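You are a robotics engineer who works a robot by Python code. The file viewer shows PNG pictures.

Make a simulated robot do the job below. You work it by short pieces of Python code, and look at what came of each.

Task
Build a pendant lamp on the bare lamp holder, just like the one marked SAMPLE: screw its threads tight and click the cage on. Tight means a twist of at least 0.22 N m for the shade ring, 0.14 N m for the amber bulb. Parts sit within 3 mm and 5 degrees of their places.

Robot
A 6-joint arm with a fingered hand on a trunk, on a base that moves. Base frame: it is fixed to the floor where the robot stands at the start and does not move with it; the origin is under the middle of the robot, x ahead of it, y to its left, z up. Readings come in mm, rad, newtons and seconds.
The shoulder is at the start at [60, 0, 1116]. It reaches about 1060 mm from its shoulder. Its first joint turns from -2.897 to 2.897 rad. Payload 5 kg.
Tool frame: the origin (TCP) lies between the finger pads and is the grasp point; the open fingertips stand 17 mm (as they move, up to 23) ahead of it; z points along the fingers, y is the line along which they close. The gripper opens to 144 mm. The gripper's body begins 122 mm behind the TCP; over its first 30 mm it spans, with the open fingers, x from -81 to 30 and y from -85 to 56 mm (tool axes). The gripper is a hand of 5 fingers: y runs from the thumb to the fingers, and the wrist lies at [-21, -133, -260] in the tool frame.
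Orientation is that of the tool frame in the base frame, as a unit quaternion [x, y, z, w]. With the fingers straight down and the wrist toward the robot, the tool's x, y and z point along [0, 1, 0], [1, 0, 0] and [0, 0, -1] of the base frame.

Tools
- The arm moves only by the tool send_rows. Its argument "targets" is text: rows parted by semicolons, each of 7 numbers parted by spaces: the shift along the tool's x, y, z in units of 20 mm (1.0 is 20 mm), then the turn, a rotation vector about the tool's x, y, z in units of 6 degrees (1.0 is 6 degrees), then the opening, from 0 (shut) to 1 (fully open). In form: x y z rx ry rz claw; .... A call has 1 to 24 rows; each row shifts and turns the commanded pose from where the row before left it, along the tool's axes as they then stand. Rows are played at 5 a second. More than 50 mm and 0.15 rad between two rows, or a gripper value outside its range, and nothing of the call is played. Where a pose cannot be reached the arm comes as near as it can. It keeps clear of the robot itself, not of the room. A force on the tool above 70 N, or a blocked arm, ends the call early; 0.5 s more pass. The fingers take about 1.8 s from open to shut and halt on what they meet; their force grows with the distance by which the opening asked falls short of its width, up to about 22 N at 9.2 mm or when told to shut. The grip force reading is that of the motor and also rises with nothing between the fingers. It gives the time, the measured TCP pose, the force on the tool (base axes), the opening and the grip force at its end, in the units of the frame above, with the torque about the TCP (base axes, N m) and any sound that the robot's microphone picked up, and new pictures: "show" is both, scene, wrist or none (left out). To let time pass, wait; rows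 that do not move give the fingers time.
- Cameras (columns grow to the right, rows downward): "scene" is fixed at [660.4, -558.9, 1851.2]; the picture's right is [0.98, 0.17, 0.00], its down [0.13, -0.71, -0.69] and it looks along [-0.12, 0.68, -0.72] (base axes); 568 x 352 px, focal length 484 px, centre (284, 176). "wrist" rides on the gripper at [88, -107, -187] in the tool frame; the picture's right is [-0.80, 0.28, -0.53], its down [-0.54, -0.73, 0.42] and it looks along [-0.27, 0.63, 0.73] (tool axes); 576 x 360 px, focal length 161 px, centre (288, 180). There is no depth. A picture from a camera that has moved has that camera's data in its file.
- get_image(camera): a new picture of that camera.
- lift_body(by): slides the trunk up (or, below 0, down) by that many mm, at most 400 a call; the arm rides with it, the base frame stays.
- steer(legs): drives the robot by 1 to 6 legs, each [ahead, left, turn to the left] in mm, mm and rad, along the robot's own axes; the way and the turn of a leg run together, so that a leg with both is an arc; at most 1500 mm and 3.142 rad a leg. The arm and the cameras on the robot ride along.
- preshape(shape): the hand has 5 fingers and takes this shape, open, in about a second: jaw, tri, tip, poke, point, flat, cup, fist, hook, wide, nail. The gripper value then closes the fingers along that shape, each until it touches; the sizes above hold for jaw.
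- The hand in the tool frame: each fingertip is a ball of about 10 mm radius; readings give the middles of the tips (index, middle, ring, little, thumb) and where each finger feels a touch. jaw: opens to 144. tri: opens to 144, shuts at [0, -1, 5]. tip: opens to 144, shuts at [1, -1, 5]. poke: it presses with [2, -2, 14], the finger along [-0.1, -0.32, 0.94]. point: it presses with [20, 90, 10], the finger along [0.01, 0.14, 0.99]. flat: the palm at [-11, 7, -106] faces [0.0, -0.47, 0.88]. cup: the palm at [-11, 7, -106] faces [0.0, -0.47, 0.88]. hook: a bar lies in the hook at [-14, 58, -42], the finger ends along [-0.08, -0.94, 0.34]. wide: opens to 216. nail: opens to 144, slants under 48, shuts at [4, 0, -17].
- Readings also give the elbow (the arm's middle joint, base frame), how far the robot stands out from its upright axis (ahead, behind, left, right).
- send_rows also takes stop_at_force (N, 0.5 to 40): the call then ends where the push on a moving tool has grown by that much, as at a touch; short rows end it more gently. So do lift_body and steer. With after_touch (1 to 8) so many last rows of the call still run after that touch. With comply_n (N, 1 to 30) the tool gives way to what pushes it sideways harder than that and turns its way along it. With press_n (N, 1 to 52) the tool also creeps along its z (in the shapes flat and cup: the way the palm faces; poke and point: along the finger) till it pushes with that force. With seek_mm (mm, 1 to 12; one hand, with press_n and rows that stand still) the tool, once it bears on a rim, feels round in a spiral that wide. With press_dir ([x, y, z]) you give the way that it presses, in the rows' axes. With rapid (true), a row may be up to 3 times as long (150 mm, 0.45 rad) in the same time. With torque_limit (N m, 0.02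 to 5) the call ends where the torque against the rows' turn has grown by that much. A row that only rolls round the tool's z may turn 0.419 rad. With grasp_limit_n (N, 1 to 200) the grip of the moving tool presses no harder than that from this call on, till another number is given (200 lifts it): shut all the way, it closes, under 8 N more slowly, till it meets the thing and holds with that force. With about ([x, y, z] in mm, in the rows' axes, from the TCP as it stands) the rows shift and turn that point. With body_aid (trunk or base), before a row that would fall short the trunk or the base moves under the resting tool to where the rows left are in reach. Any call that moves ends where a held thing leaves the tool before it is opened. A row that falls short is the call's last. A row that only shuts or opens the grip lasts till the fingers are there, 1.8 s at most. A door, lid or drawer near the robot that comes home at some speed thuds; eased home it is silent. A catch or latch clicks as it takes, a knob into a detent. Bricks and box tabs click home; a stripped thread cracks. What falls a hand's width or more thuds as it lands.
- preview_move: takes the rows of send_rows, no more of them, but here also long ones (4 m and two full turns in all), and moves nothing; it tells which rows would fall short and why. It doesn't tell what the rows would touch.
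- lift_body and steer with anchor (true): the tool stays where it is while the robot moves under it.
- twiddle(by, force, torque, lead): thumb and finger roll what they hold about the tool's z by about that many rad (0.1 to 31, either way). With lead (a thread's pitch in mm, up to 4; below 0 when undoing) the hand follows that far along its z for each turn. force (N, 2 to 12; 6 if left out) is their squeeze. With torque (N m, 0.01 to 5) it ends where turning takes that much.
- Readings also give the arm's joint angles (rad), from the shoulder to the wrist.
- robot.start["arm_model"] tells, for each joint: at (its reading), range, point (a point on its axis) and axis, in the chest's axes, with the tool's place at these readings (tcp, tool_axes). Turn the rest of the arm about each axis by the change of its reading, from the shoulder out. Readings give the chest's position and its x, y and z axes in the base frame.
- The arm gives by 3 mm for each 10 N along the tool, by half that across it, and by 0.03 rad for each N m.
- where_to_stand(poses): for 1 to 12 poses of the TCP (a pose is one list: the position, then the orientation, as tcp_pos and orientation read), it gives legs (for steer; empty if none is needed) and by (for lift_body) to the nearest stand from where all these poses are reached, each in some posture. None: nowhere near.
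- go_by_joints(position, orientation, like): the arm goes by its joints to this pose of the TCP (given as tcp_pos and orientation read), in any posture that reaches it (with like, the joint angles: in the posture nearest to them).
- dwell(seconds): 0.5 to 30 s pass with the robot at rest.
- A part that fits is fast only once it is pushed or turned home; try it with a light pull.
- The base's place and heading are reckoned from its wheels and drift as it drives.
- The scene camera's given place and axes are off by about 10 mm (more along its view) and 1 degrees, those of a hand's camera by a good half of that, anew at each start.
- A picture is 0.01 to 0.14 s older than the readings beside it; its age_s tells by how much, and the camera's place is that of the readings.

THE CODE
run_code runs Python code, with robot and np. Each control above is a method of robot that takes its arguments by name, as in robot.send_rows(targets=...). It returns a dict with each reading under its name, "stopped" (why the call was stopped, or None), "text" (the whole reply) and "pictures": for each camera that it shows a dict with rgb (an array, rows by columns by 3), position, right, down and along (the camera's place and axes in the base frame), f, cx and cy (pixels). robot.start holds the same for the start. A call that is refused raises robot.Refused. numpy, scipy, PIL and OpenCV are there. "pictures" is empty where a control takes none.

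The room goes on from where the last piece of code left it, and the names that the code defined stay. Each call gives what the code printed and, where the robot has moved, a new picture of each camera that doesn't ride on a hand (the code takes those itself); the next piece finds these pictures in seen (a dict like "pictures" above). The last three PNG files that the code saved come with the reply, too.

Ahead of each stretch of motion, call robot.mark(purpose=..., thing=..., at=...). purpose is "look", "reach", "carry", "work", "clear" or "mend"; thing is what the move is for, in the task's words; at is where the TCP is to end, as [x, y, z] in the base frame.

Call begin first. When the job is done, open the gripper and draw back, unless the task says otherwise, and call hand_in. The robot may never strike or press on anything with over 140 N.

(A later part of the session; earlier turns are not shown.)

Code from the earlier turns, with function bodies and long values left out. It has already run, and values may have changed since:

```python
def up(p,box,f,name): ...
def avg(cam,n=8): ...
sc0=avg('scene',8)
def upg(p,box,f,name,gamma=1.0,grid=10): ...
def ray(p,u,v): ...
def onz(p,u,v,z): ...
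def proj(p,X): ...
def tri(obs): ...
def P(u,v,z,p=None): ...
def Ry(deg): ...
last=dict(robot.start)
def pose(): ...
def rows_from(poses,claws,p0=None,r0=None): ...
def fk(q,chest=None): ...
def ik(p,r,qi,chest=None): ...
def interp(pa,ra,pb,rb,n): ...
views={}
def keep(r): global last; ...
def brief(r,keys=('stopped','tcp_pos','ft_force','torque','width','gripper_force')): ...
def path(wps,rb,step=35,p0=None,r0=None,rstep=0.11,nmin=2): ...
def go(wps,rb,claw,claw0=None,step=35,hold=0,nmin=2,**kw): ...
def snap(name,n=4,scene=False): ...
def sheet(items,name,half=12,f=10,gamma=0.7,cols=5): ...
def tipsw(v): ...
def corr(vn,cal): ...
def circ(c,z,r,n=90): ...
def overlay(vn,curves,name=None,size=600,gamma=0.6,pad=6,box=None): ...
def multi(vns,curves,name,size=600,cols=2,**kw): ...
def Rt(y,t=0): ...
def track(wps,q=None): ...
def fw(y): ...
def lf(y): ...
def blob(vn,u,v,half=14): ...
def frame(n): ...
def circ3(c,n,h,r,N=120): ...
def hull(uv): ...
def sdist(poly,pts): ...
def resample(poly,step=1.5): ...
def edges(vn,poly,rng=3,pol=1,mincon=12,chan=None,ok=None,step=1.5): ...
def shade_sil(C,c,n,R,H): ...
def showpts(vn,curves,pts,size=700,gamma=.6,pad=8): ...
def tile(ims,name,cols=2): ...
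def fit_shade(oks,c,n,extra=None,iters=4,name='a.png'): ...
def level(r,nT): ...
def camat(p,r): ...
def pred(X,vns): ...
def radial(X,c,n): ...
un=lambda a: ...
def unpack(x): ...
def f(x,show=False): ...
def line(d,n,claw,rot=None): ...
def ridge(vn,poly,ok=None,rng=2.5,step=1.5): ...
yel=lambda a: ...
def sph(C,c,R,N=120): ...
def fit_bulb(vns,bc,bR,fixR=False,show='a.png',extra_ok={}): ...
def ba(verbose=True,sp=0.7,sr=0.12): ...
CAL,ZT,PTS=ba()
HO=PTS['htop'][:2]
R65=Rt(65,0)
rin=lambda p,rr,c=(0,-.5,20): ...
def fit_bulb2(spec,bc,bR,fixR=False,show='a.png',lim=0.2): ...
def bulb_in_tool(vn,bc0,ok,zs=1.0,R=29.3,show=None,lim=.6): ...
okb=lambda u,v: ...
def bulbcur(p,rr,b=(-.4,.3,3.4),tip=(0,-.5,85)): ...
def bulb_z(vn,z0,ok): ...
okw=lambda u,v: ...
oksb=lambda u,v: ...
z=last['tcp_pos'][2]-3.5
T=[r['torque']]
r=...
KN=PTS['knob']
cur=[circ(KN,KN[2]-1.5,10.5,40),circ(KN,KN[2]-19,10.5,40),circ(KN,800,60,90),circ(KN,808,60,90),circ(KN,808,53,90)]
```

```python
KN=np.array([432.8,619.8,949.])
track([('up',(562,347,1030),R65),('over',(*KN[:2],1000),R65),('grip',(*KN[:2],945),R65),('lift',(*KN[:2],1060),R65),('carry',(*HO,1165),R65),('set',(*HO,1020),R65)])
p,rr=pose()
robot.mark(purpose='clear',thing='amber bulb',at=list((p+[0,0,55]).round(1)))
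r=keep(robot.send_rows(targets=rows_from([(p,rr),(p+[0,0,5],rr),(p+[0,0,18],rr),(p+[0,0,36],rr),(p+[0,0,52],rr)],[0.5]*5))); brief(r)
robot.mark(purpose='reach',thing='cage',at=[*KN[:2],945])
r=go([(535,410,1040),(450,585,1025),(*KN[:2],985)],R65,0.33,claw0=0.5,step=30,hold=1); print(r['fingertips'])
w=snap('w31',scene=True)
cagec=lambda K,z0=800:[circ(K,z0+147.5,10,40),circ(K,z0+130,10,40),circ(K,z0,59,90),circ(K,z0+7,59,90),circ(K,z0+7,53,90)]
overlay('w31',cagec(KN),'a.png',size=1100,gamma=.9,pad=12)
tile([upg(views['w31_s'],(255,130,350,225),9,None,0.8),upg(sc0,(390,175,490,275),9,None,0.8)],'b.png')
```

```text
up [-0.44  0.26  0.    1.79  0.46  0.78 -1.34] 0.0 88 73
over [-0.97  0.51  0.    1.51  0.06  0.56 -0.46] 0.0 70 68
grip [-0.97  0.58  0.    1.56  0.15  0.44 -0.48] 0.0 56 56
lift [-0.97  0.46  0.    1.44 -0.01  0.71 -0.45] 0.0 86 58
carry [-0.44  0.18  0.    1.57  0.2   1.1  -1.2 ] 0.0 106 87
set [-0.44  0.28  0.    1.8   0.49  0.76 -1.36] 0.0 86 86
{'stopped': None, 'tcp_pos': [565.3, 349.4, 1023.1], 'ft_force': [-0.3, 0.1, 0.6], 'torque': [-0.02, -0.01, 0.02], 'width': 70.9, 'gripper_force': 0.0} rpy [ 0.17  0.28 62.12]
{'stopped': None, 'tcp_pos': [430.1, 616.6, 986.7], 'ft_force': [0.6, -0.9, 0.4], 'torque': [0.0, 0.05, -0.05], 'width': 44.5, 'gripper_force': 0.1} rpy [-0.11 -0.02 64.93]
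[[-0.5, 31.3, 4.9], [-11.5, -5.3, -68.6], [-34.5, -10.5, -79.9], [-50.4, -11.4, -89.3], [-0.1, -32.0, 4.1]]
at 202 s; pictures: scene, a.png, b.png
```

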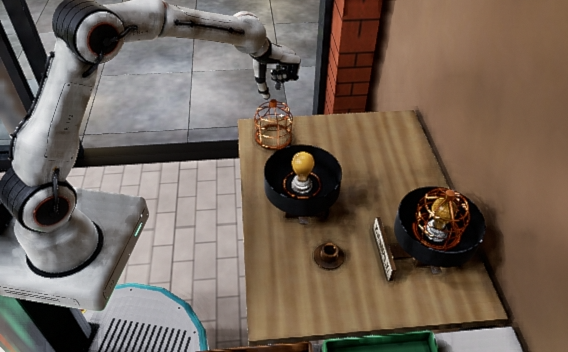

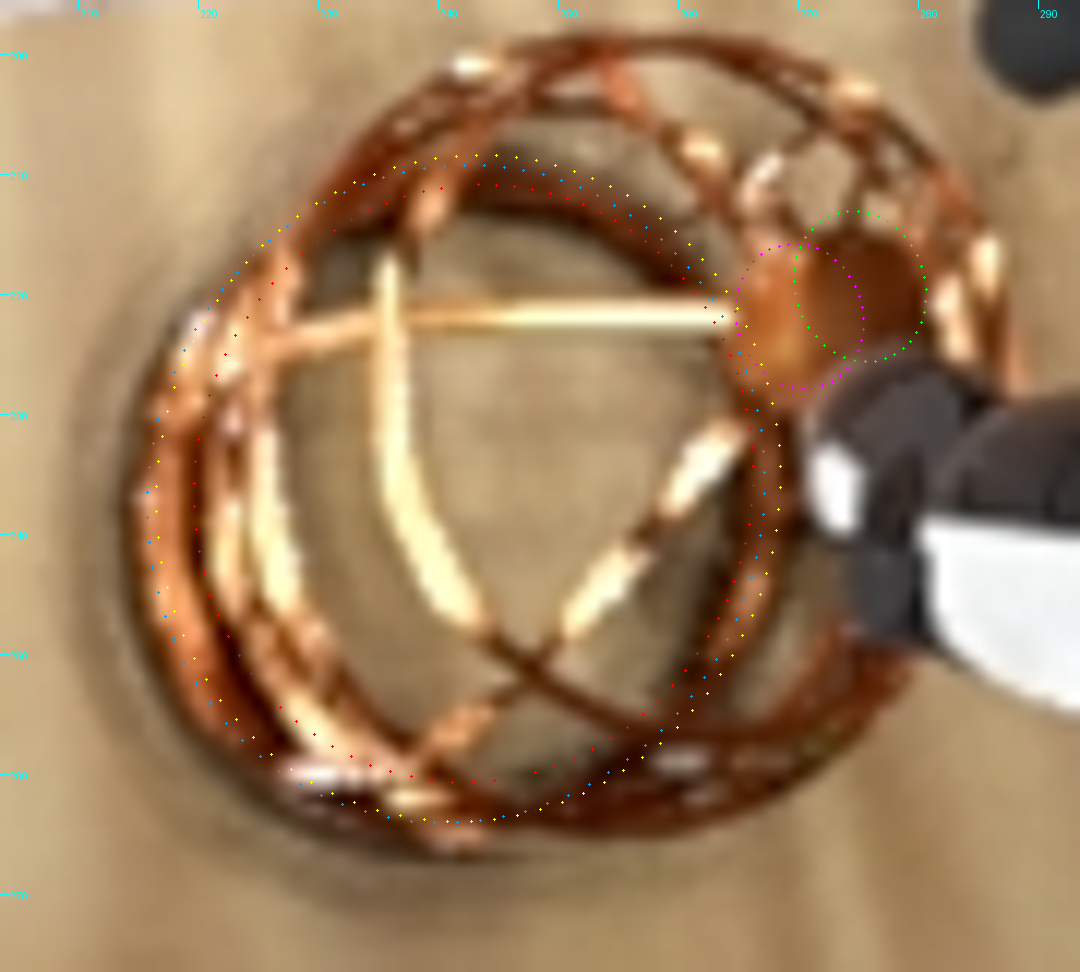

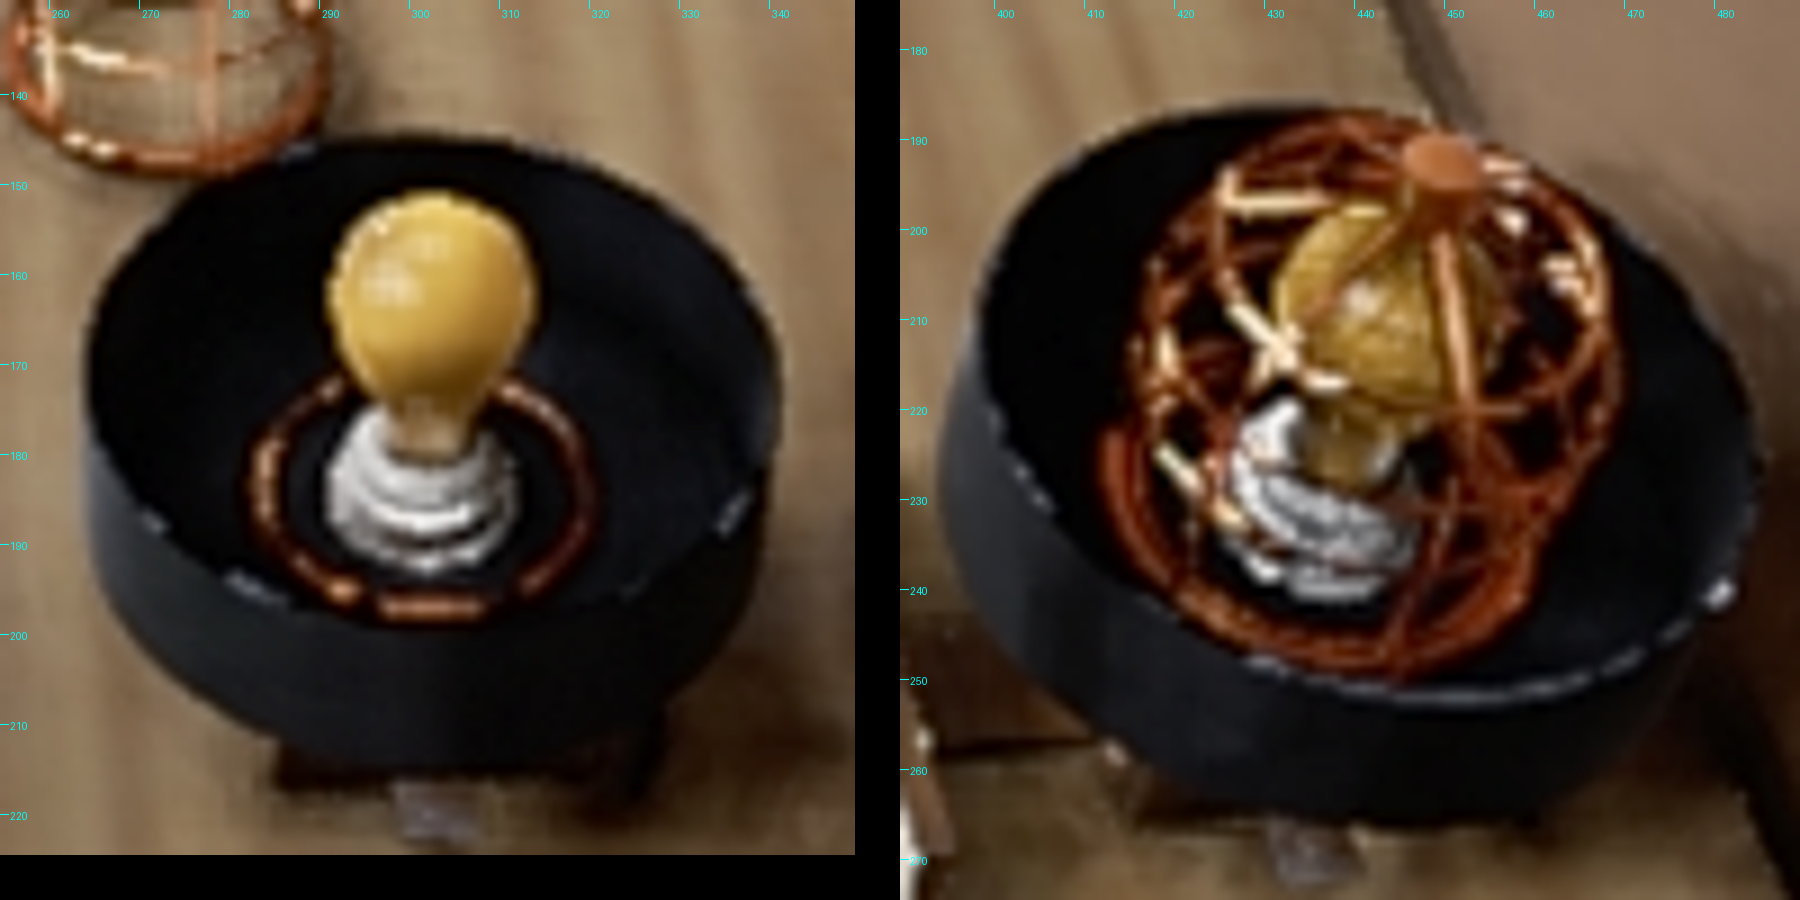

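```python
KN=np.array([432.0,618.7,949.])
C=corr('w31',CAL)
for z in (895,900,905):
    out=[]
    for uv in [(236,222),(248,250.8)]:
        X=onz(C,uv[0]+.5,uv[1]+.5,z)-KN; out.append((round(np.hypot(*X[:2]),1),round(np.degrees(np.arctan2(X[1],X[0]))%60,1)))
    print(z,out)
Cs=corr('w0_s',CAL); SK=onz(Cs,449.7+.5,192.3+.5,1027); print('sample',SK.round(1))
for z in (973,978,983):
    out=[]
    for uv in [(452.6,220),(425.3,196.3),(431,214)]:
        X=onz(Cs,uv[0]+.5,uv[1]+.5,z)-SK; out.append((round(np.hypot(*X[:2]),1),round(np.degrees(np.arctan2(X[1],X[0]))%60,1)))
    print(z,out)
g=KN[:2]+0.5*fw(65)
r=go([(*g,944.5)],R65,0.26,claw0=0.33,step=11,hold=1); print(r['fingertips'])
w=snap('w32')
p,rr=pose(); print('knob in tool',rr.inv().apply(KN-p).round(1))
overlay('w32',cagec(KN),'a.png',size=1100,gamma=.9,pad=12)
```

```text
895 [(np.float64(46.5), np.float64(52.2)), (np.float64(46.1), np.float64(59.3))]
900 [(np.float64(47.8), np.float64(53.9)), (np.float64(47.4), np.float64(57.6))]
905 [(np.float64(49.2), np.float64(55.4)), (np.float64(48.7), np.float64(55.9))]
sample [ 919.1  246.3 1027. ]
973 [(np.float64(39.8), np.float64(56.4)), (np.float64(51.6), np.float64(26.2)), (np.float64(40.7), np.float64(39.7))]
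978 [(np.float64(43.1), np.float64(52.0)), (np.float64(50.1), np.float64(31.5)), (np.float64(44.6), np.float64(43.0))]
983 [(np.float64(46.7), np.float64(48.2)), (np.float64(49.2), np.float64(37.0)), (np.float64(48.6), np.float64(45.8))]
{'stopped': None, 'tcp_pos': [432.4, 620.3, 944.5], 'ft_force': [-0.3, 0.4, -0.1], 'torque': [-0.01, 0.02, 0.03], 'width': 35.5, 'gripper_force': 0.1} rpy [-0.11 -0.02 64.93]
[[0.3, 28.4, 5.9], [-12.7, -5.7, -67.6], [-35.0, -9.5, -77.9], [-51.2, -12.0, -87.2], [-0.1, -29.1, 4.4]]
knob in tool [-0.3 -1.6 -4.5]
at 204 s; pictures: scene, a.png
```

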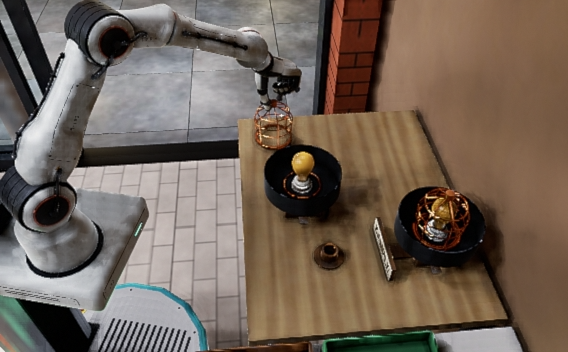

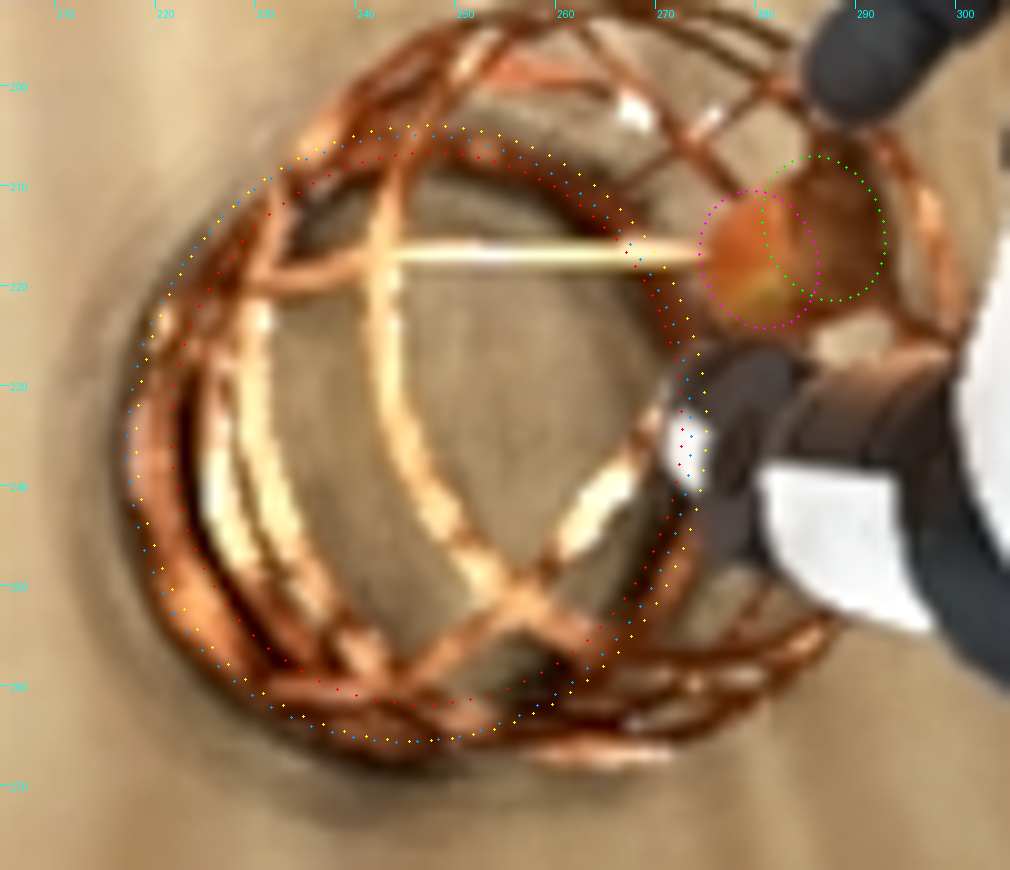

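```python
r=keep(robot.send_rows(targets='0 -0.04 0 0 0 0 0.18; 0 0 0 0 0 0 0; 0 0 0 0 0 0 0',grasp_limit_n=200)); print(r['text'])
w=snap('w33')
robot.mark(purpose='carry',thing='cage',at=[*HO.round(1),1022])
p,rr=pose()
r=go([p+[0,0,45]],rr,0,step=12,hold=2); print(r['text'])
w=snap('w34',scene=True)
p2,rr=pose()
tile([overlay('w33',cagec(KN),size=800,gamma=.9,pad=12),overlay('w34',cagec(KN+p2-p,800+p2[2]-p[2]),size=800,gamma=.9,pad=12)],'a.png')
```

```text
clock: 206.0
tcp_pos: [431.3, 620.1, 944.9]
orientation: [0.218, 0.976, 0.001, 0.001]
ft_force: [-0.2, 0.0, 0.7]
mean force: [-0.2, 0.3, -0.33]
torque: [0.04, -0.05, -0.02]
width: 23.0
gripper_force: 21.9
shape: tip
fingertips: [[2.2, 17.1, 4.2], [-12.4, -4.6, -80.0], [-34.8, -9.1, -90.9], [-52.0, -8.0, -98.2], [0.9, -18.7, 2.9]]
touch: [[1.2, 10.9, 5.8], -, -, -, [0.7, -11.1, 2.9]]
joint angles: [-0.972, 0.567, 0.0, 1.573, 0.155, 0.429, -0.487]
elbow: [186.4, 183.5, 1392.4]
joints allow a turn about the tool's z of: [0.0, 0.0]
trunk travel left (down, up): [-525.0, 65.0]
robot x, y, heading: [-1.3, -1.1, -0.006]
stands out: [525.0, 319.0, 680.0, 319.0]
chest position: [-0.4, 1.9, 1115.5]
chest axes: [[1.0, 0.0, -0.0007], [0.0, 1.0, -0.002], [0.0007, 0.002, 1.0]]
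{'stopped': None, 'tcp_pos': [431.4, 619.3, 987.5], 'ft_force': [0.4, -0.5, -1.0], 'torque': [-0.01, -0.02, -0.01], 'width': 23.0, 'gripper_force': 22.1} rpy [-0.11 -0.02 64.82]
clock: 207.5
tcp_pos: [431.4, 619.3, 987.5]
orientation: [0.218, 0.976, 0.0, 0.001]
ft_force: [0.4, -0.5, -1.0]
mean force: [-0.14, 0.21, -0.92]
torque: [-0.01, -0.02, -0.01]
width: 23.0
gripper_force: 22.1
shape: tip
fingertips: [[2.2, 17.1, 4.2], [-12.2, -3.4, -83.4], [-35.0, -6.3, -91.8], [-52.1, -8.0, -99.7], [0.9, -18.7, 2.9]]
touch: [[1.3, 11.5, 4.2], -, -, -, [-0.7, -10.4, 3.5]]
joint angles: [-0.97, 0.513, 0.0, 1.538, 0.084, 0.529, -0.463]
elbow: [176.5, 171.4, 1405.6]
joints allow a turn about the tool's z of: [0.0, -1.396]
trunk travel left (down, up): [-525.0, 65.0]
robot x, y, heading: [-1.3, -1.1, -0.006]
stands out: [525.0, 319.0, 680.0, 319.0]
chest position: [-0.3, 2.0, 1115.4]
chest axes: [[1.0, 0.0, -0.0007], [0.0, 1.0, -0.0021], [0.0007, 0.0021, 1.0]]
at 208 s; pictures: scene, a.png
```

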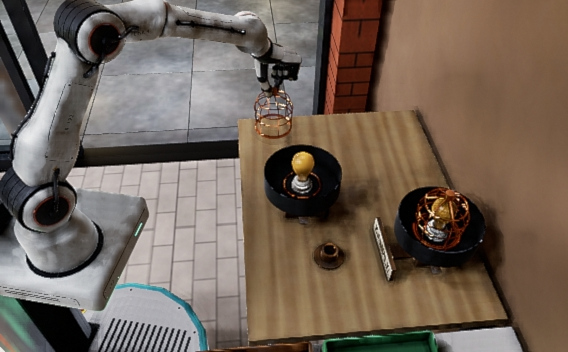

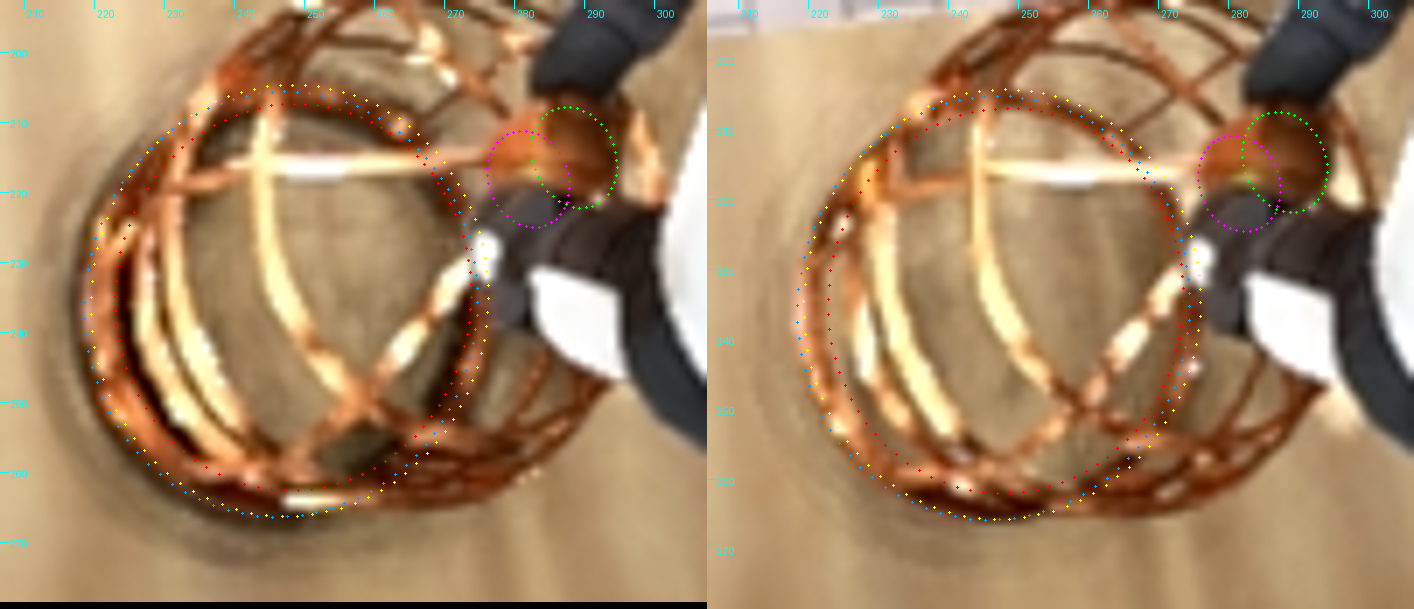

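```python
p,rr=pose()
R55=Rt(54.5,0)
g=HO+0.8*fw(54.5)-0.5*lf(54.5)
r=go([(440,600,1080),(500,475,1165),(555,362,1165),(*g,1130),(*g,1044)],R55,0,step=30,hold=1); print(r['text'])
w=snap('w35',6,scene=True)
p,rr=pose()
def cage_in(p,rr,b=(0,-1,145),k=(0.5,-1,0)):
    b=np.array(b,float);k=np.array(k,float);n=rr.apply((k-b)/np.linalg.norm(k-b));c=p+rr.apply(b)
    return [circ3(c,n,0,59,90),circ3(c,n,7,59,90),circ3(c,n,7,53,90)]
col=[circ(HO,886,49.7,80)]
tile([overlay('w35',cage_in(p,rr)+col,size=900,gamma=.8,pad=10),overlay('w35_s',cage_in(p,rr)+col,size=900,gamma=.8,pad=8)],'a.png')
```

```text
{'stopped': None, 'tcp_pos': [566.1, 346.9, 1046.1], 'ft_force': [0.4, -0.3, -0.9], 'torque': [0.0, -0.01, -0.02], 'width': 22.0, 'gripper_force': 22.7} rpy [ 0.29  0.21 54.62]
clock: 212.5
tcp_pos: [566.1, 346.9, 1046.1]
orientation: [0.304, 0.953, -0.001, -0.003]
ft_force: [0.4, -0.3, -0.9]
torque: [0.0, -0.01, -0.02]
width: 22.0
gripper_force: 22.7
shape: tip
fingertips: [[2.2, 17.1, 4.2], [-12.2, -3.4, -83.4], [-34.9, -5.8, -93.4], [-52.1, -8.0, -99.7], [0.9, -18.7, 2.9]]
touch: [[1.2, 11.2, 4.5], -, -, -, [-0.2, -9.9, 3.2]]
joint angles: [-0.468, 0.215, 0.0, 1.815, 0.351, 0.689, -1.026]
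elbow: [159.5, 51.5, 1452.2]
joints allow a turn about the tool's z of: [0.175, -1.571]
trunk travel left (down, up): [-525.0, 65.0]
robot x, y, heading: [-1.3, -1.1, -0.006]
stands out: [657.0, 319.0, 408.0, 319.0]
chest position: [0.9, 0.9, 1115.2]
chest axes: [[1.0, 0.0, -0.0009], [0.0, 1.0, -0.0012], [0.0009, 0.0012, 1.0]]
at 212 s; pictures: scene, a.png
```

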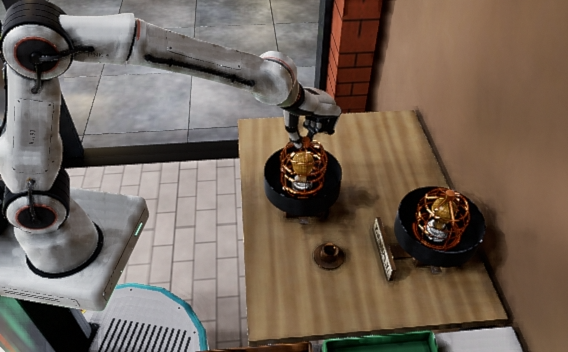

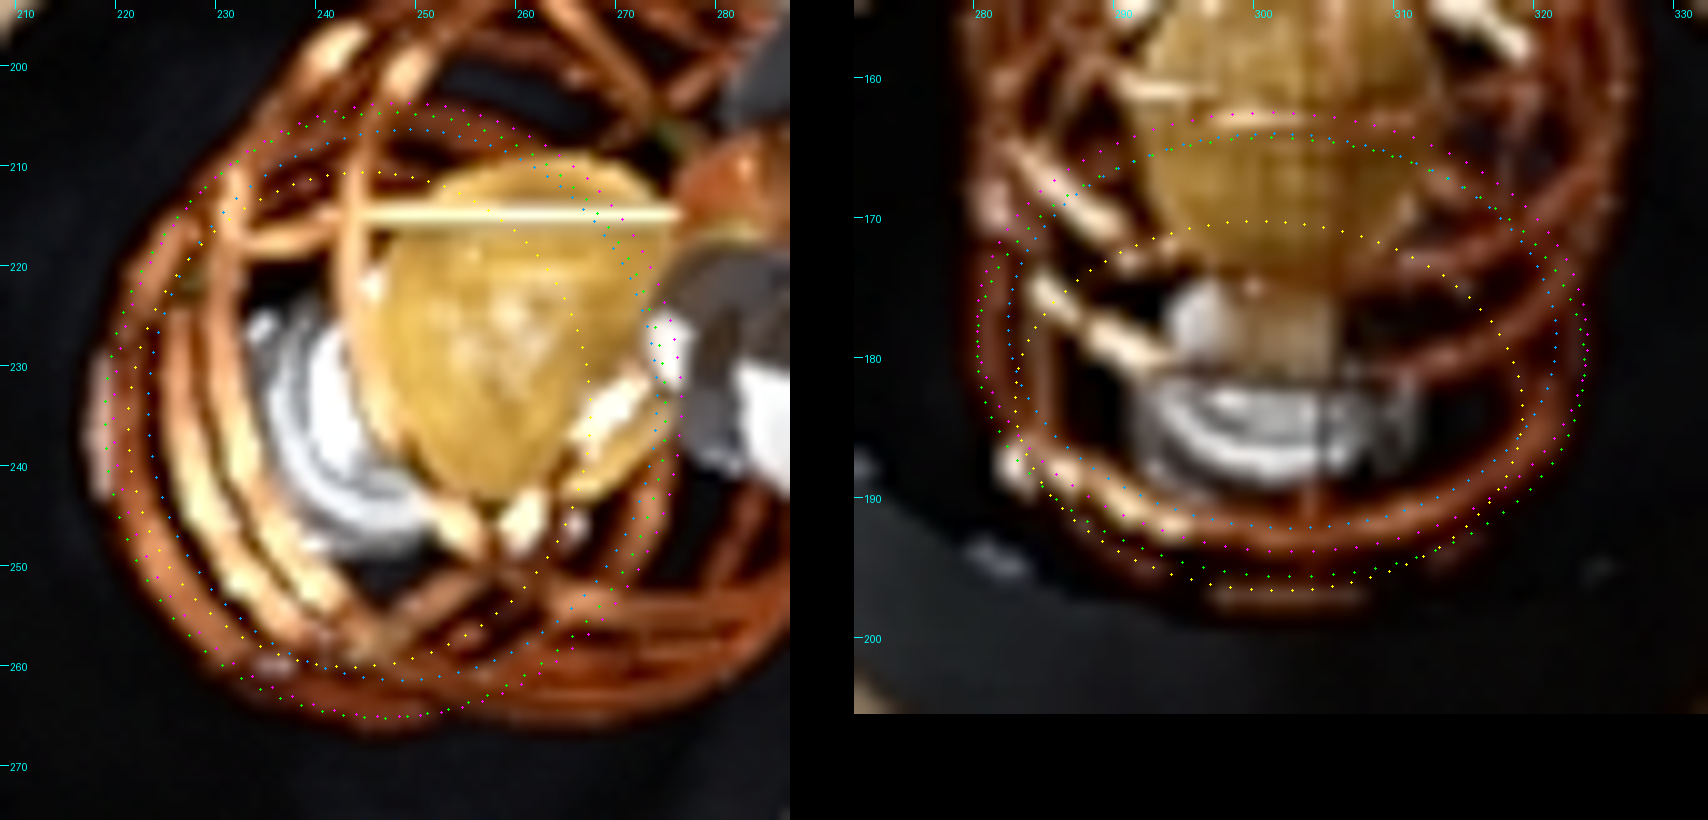

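```python
p,rr=pose()
d=np.array([-1.1,-0.2,0])
ps=[(p+d+[0,0,-2.5*(i+1)],rr) for i in range(12)]
r=keep(robot.send_rows(targets=rows_from(ps,[0]*len(ps)),stop_at_force=3.5)); print(r['text'])
w=snap('w36',6,scene=True)
p,rr=pose(); print('base',(p+rr.apply([0,-1,145])).round(1))
tile([overlay('w36',cage_in(p,rr)+col,size=900,gamma=.8,pad=10),overlay('w36_s',cage_in(p,rr)+col,size=900,gamma=.8,pad=8)],'a.png')
```

```text
clock: 215.2
tcp_pos: [564.5, 346.4, 1023.1]
orientation: [0.304, 0.953, -0.001, -0.002]
ft_force: [-2.1, -0.6, -2.6]
torque: [-0.01, -0.01, 0.03]
width: 21.9
gripper_force: 22.4
shape: tip
fingertips: [[2.2, 17.1, 4.2], [-12.2, -3.4, -83.4], [-34.9, -5.8, -93.4], [-52.1, -8.0, -99.7], [2.2, -19.2, 2.9]]
touch: [[0.3, 10.3, 5.1], -, -, -, [0.2, -11.0, 4.1]]
joint angles: [-0.468, 0.237, 0.0, 1.847, 0.412, 0.635, -1.066]
elbow: [169.0, 57.0, 1452.3]
joints allow a turn about the tool's z of: [0.175, -1.571]
trunk travel left (down, up): [-525.0, 65.0]
robot x, y, heading: [-1.3, -1.1, -0.006]
stands out: [656.0, 319.0, 408.0, 319.0]
chest position: [0.7, 0.9, 1115.1]
chest axes: [[1.0, 0.0, -0.0008], [0.0, 1.0, -0.0011], [0.0008, 0.0011, 1.0]]
heard: snap
stopped in row 11: the force on the tool changed by as much as was asked; the commanded pose now lies on the row's line, as far along as the tool got
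base [563.3 345.5 878.1]
at 215 s; pictures: scene, a.png
```

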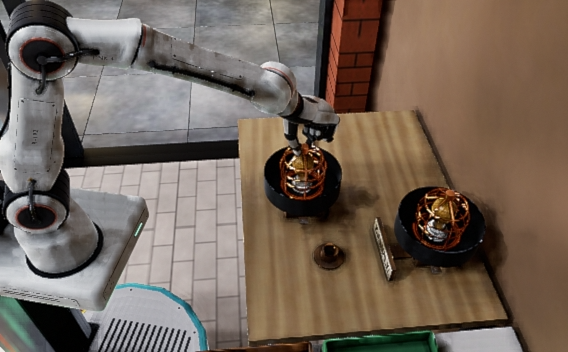

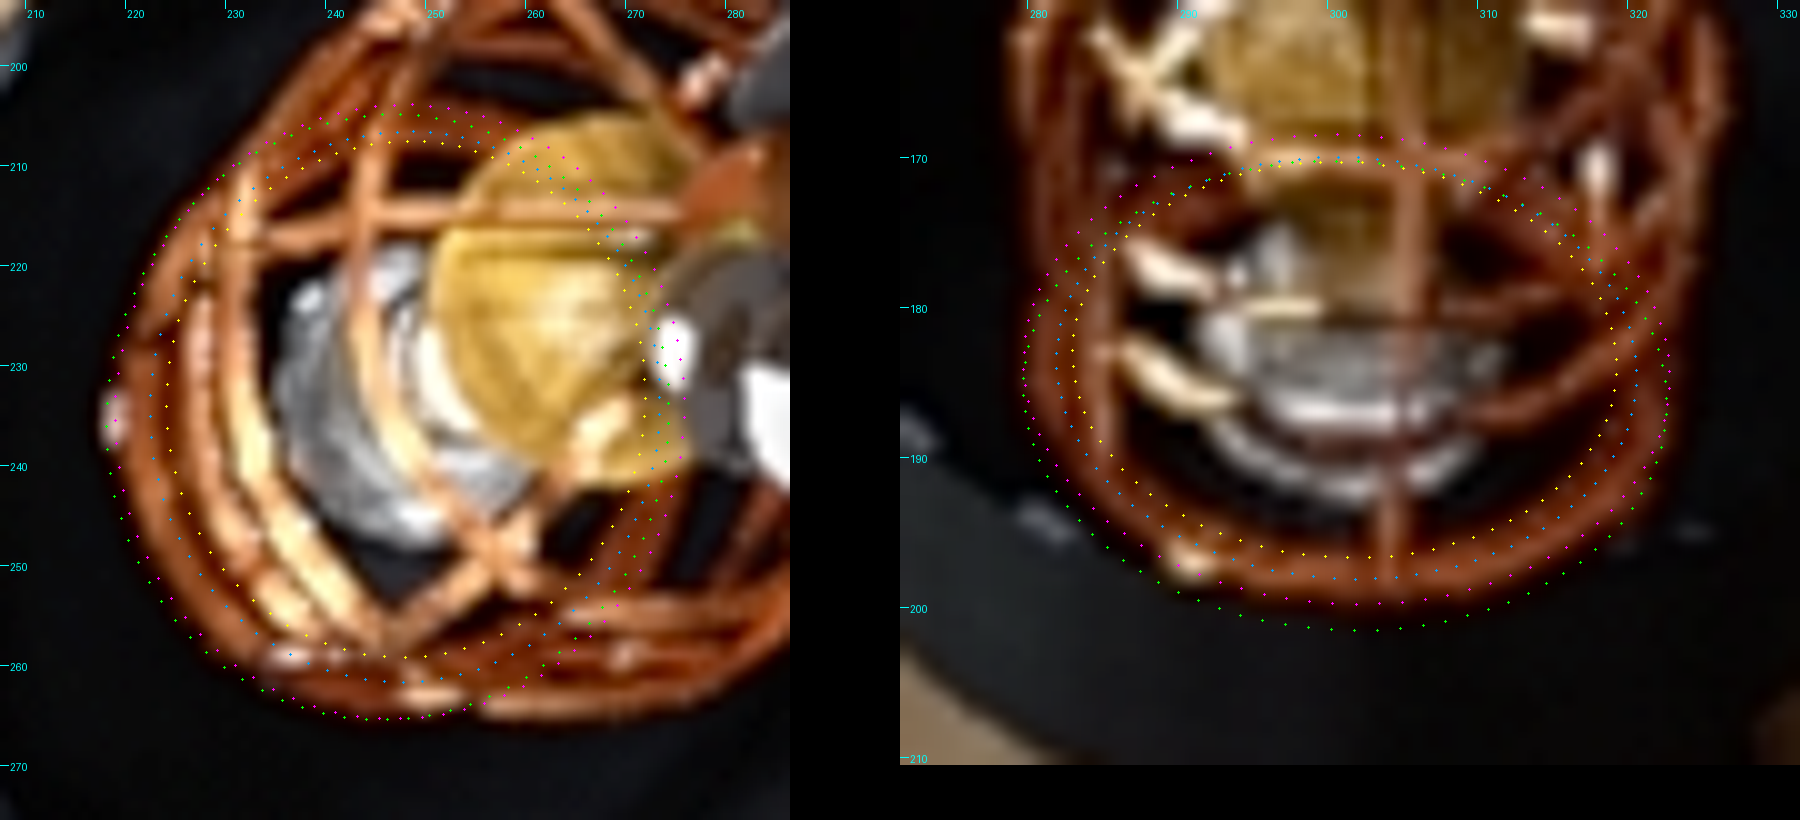

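```python
robot.mark(purpose='work',thing='cage',at=[564,346.4,1022])
p,rr=pose()
ps=[(p+[-0.5,0,-1.0*(i+1)],rr) for i in range(7)]
r=keep(robot.send_rows(targets=rows_from(ps,[0]*len(ps)),stop_at_force=12)); brief(r); print([l for l in r['text'].split('\n') if 'heard' in l])
fz=r['ft_force'][2]
p,rr=pose()
ps=[(p+[0,0,0.8*(i+1)],rr) for i in range(10)]
r=keep(robot.send_rows(targets=rows_from(ps,[0]*len(ps)),stop_at_force=float(max(4.5,fz+5.5)))); print(r['text'])
w=snap('w37',6,scene=True)
tile([upg(views[v],(270,135,335,210),11,None,0.8) for v in ('w36_s','w37_s')],'a.png')
```

```text
{'stopped': "stopped in row 7: the force on the tool changed by as much as was asked; the commanded pose now lies on the row's line, as far along as the tool got", 'tcp_pos': [564.5, 346.4, 1023.1], 'ft_force': [-2.4, -0.8, -0.1], 'torque': [0.03, -0.02, -0.03], 'width': 21.5, 'gripper_force': 21.9} rpy [ 0.07 -0.22 54.62]
[]
clock: 218.7
tcp_pos: [564.5, 346.3, 1023.3]
orientation: [0.304, 0.953, 0.001, -0.001]
ft_force: [-2.4, 0.3, -0.8]
torque: [0.03, -0.01, 0.0]
width: 20.8
gripper_force: 21.9
shape: tip
fingertips: [[1.7, 17.7, 5.2], [-12.2, -3.4, -83.4], [-34.9, -5.8, -93.4], [-52.1, -8.0, -99.7], [2.2, -19.2, 2.9]]
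touch: [[1.0, 10.2, 5.7], -, -, -, [-0.3, -10.9, 3.9]]
joint angles: [-0.468, 0.234, 0.0, 1.852, 0.421, 0.628, -1.073]
elbow: [166.1, 56.4, 1453.0]
joints allow a turn about the tool's z of: [0.175, -1.571]
trunk travel left (down, up): [-525.0, 65.0]
robot x, y, heading: [-1.3, -1.1, -0.006]
stands out: [655.0, 319.0, 407.0, 319.0]
chest position: [0.7, 0.9, 1115.2]
chest axes: [[1.0, 0.0, -0.0008], [0.0, 1.0, -0.0012], [0.0008, 0.0012, 1.0]]
stopped in row 5: the force on the tool changed by as much as was asked; the commanded pose now lies on the row's line, as far along as the tool got
at 219 s; pictures: scene, a.png
```

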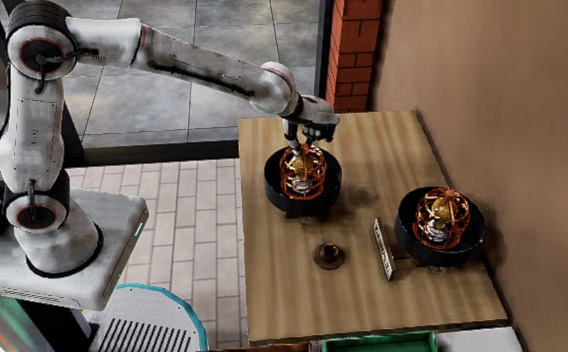

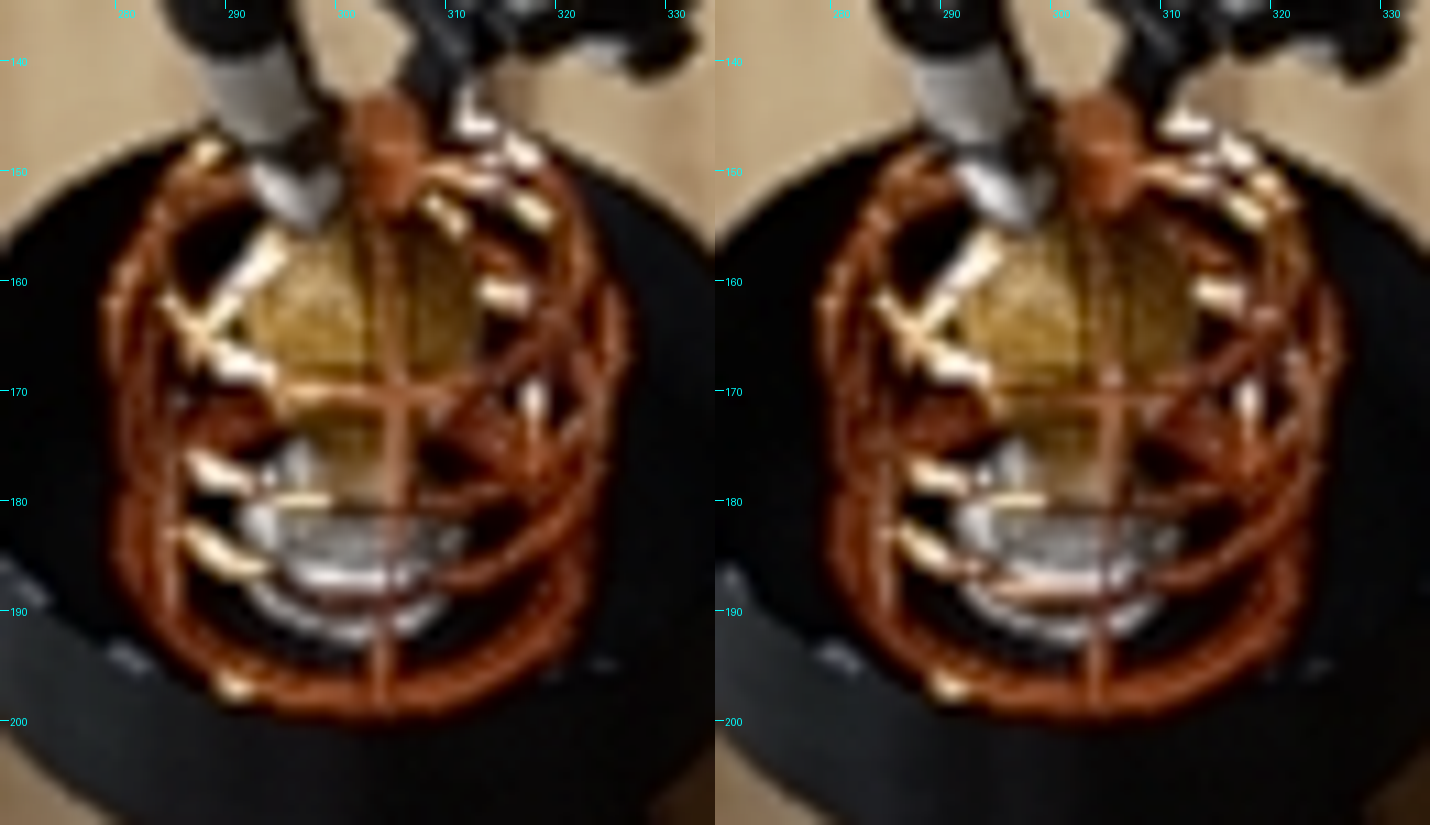

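```python
p,rr=pose()
robot.mark(purpose='clear',thing='cage',at=[440,290,1130])
ps=[(p,rr),(p,rr)]+path([p+[0,0,45],(520,328,1115),(440,290,1130)],rr,step=26)
cl=[0.28,0.36]+list(np.linspace(0.38,1,len(ps)-2))
r=keep(robot.send_rows(targets=rows_from(ps,cl))); print(r['text'])
w=snap('w38',6,scene=True)
def lamp(c): return [circ(c,876,103.6),circ(c,936,103.6),circ(c,885,56,60),circ(c,1026,10,24),circ(c,983,49,60)]
SKc=onz(Cs,449.7+.5,192.3+.5,1027)
tile([overlay('w38_s',lamp(HO),size=800,gamma=.75,pad=8),overlay('w38_s',lamp(SKc),size=800,gamma=.75,pad=8)],'a.png')
upg(w,(120,40,440,300),4,'b.png',0.8,grid=0)
tile([upg(views['w0_s'],(230,80,530,350),3,None,.9,grid=0),upg(views['w38_s'],(230,80,530,350),3,None,.9,grid=0)],'c.png')
```

```text
clock: 223.0
tcp_pos: [438.2, 289.1, 1130.1]
orientation: [0.303, 0.953, 0.001, 0.0]
ft_force: [-0.2, 0.1, 0.8]
torque: [-0.02, -0.04, -0.04]
width: 129.7
gripper_force: 0.1
shape: tip
fingertips: [[0.3, 79.6, 2.7], [-12.1, -5.0, -67.7], [-34.7, -10.3, -78.7], [-52.2, -12.1, -87.6], [0.4, -82.8, 3.0]]
joint angles: [-0.482, -0.237, 0.0, 2.096, 0.197, 0.857, -0.932]
elbow: [17.3, -18.9, 1468.7]
joints allow a turn about the tool's z of: [4.189, -1.571]
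trunk travel left (down, up): [-525.0, 65.0]
robot x, y, heading: [-1.3, -1.1, -0.006]
stands out: [530.0, 319.0, 371.0, 319.0]
chest position: [0.8, 0.3, 1115.6]
chest axes: [[1.0, 0.0, -0.0003], [0.0, 1.0, -0.0009], [0.0003, 0.0009, 1.0]]
at 229 s; pictures: scene, a.png, b.png, c.png
```

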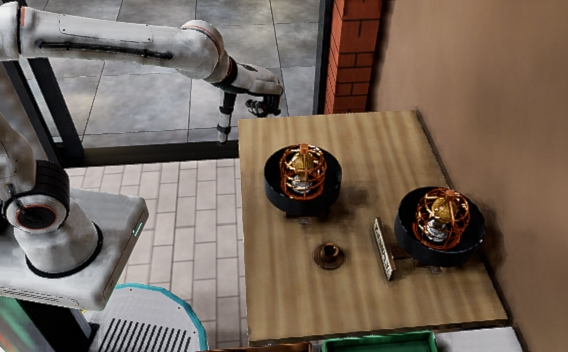

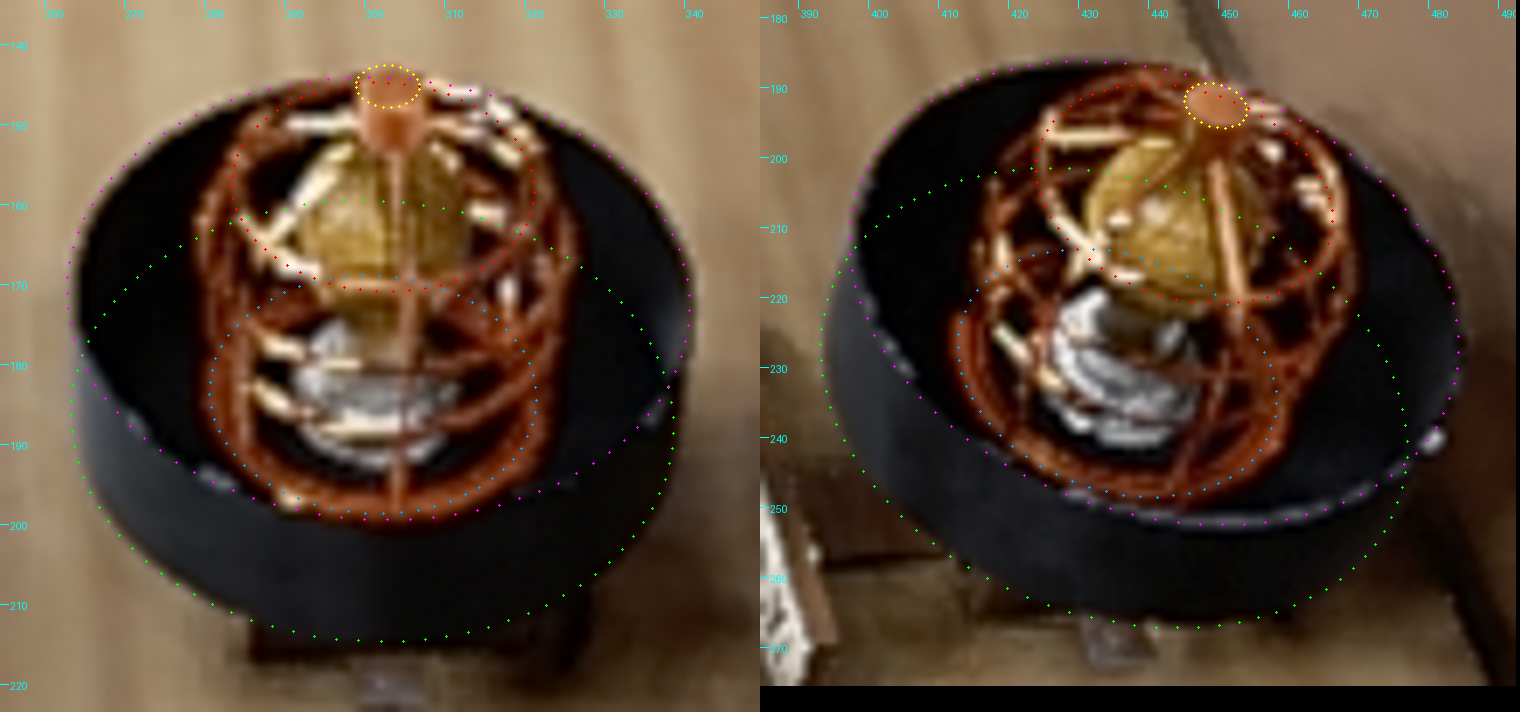

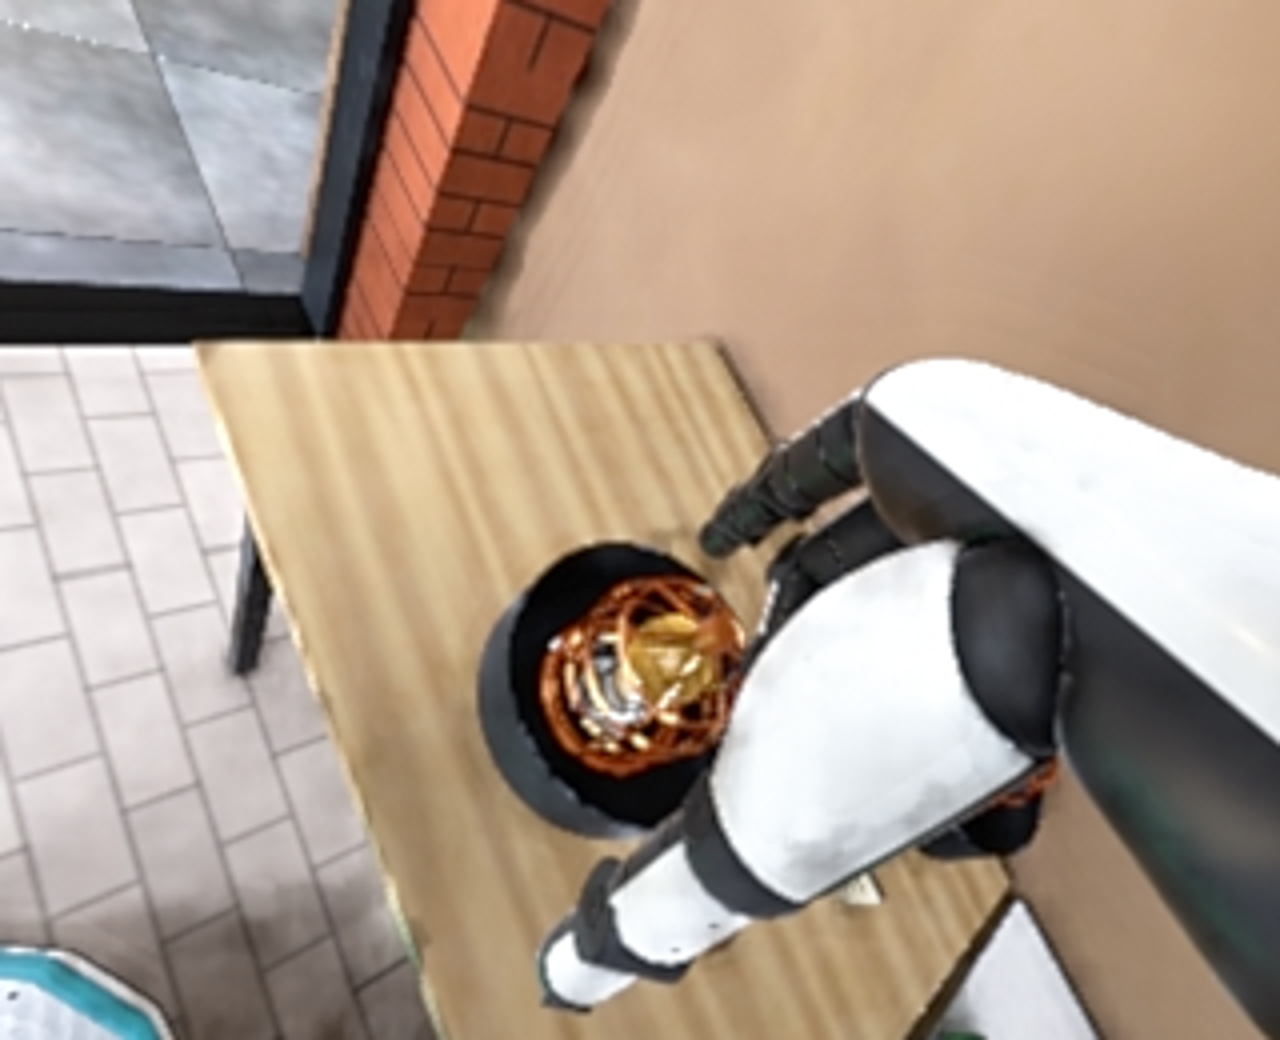

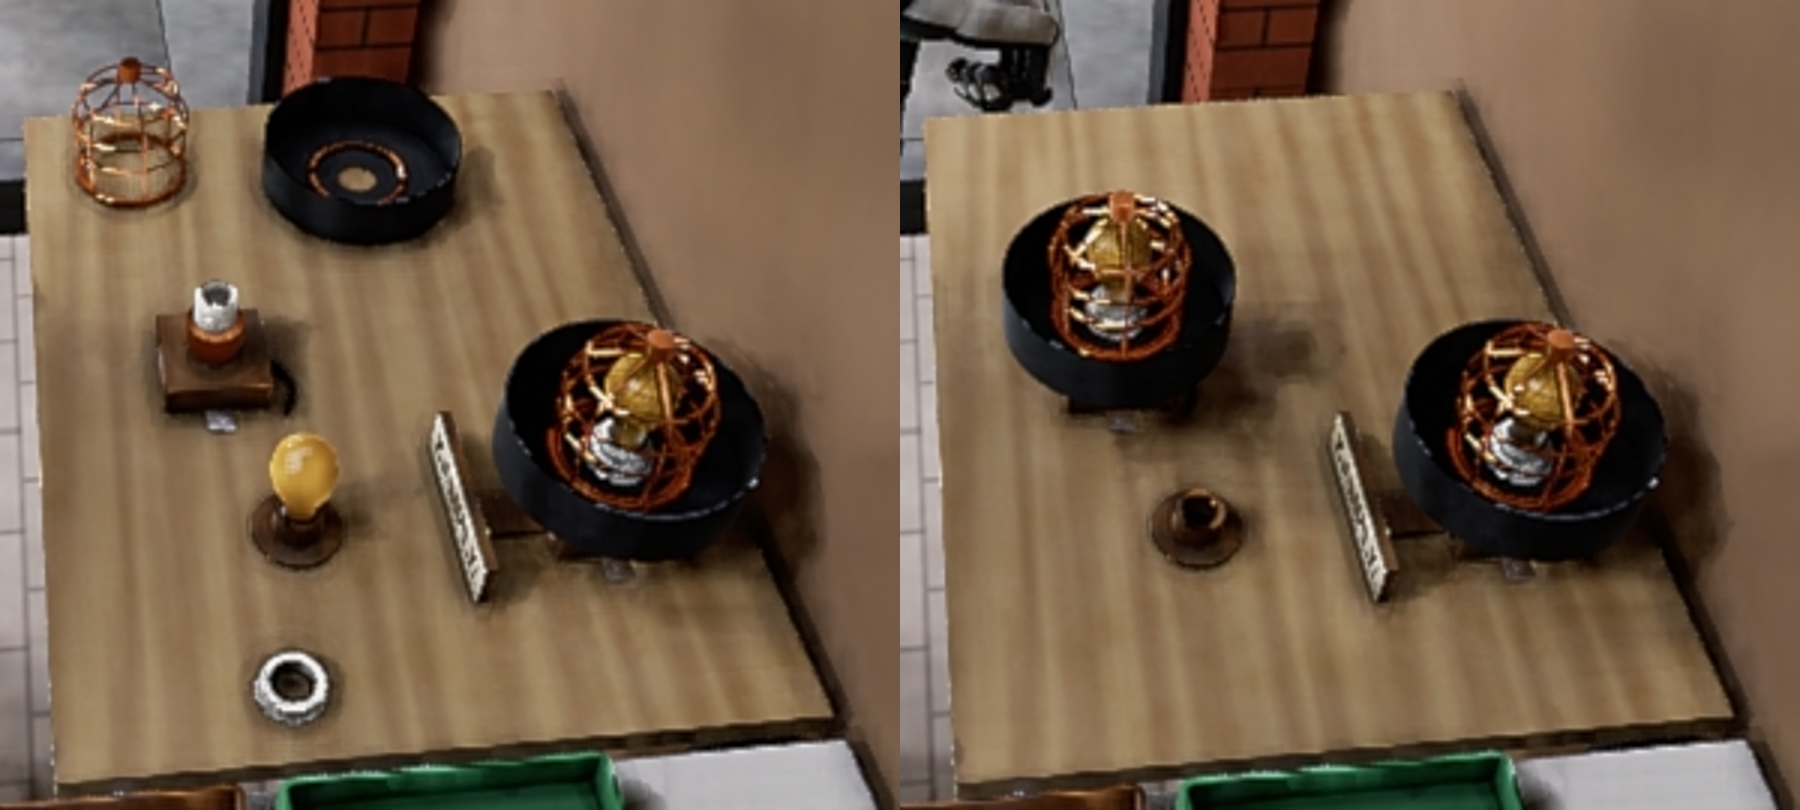

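Request:
hand_in()

```text
Handed in.
```

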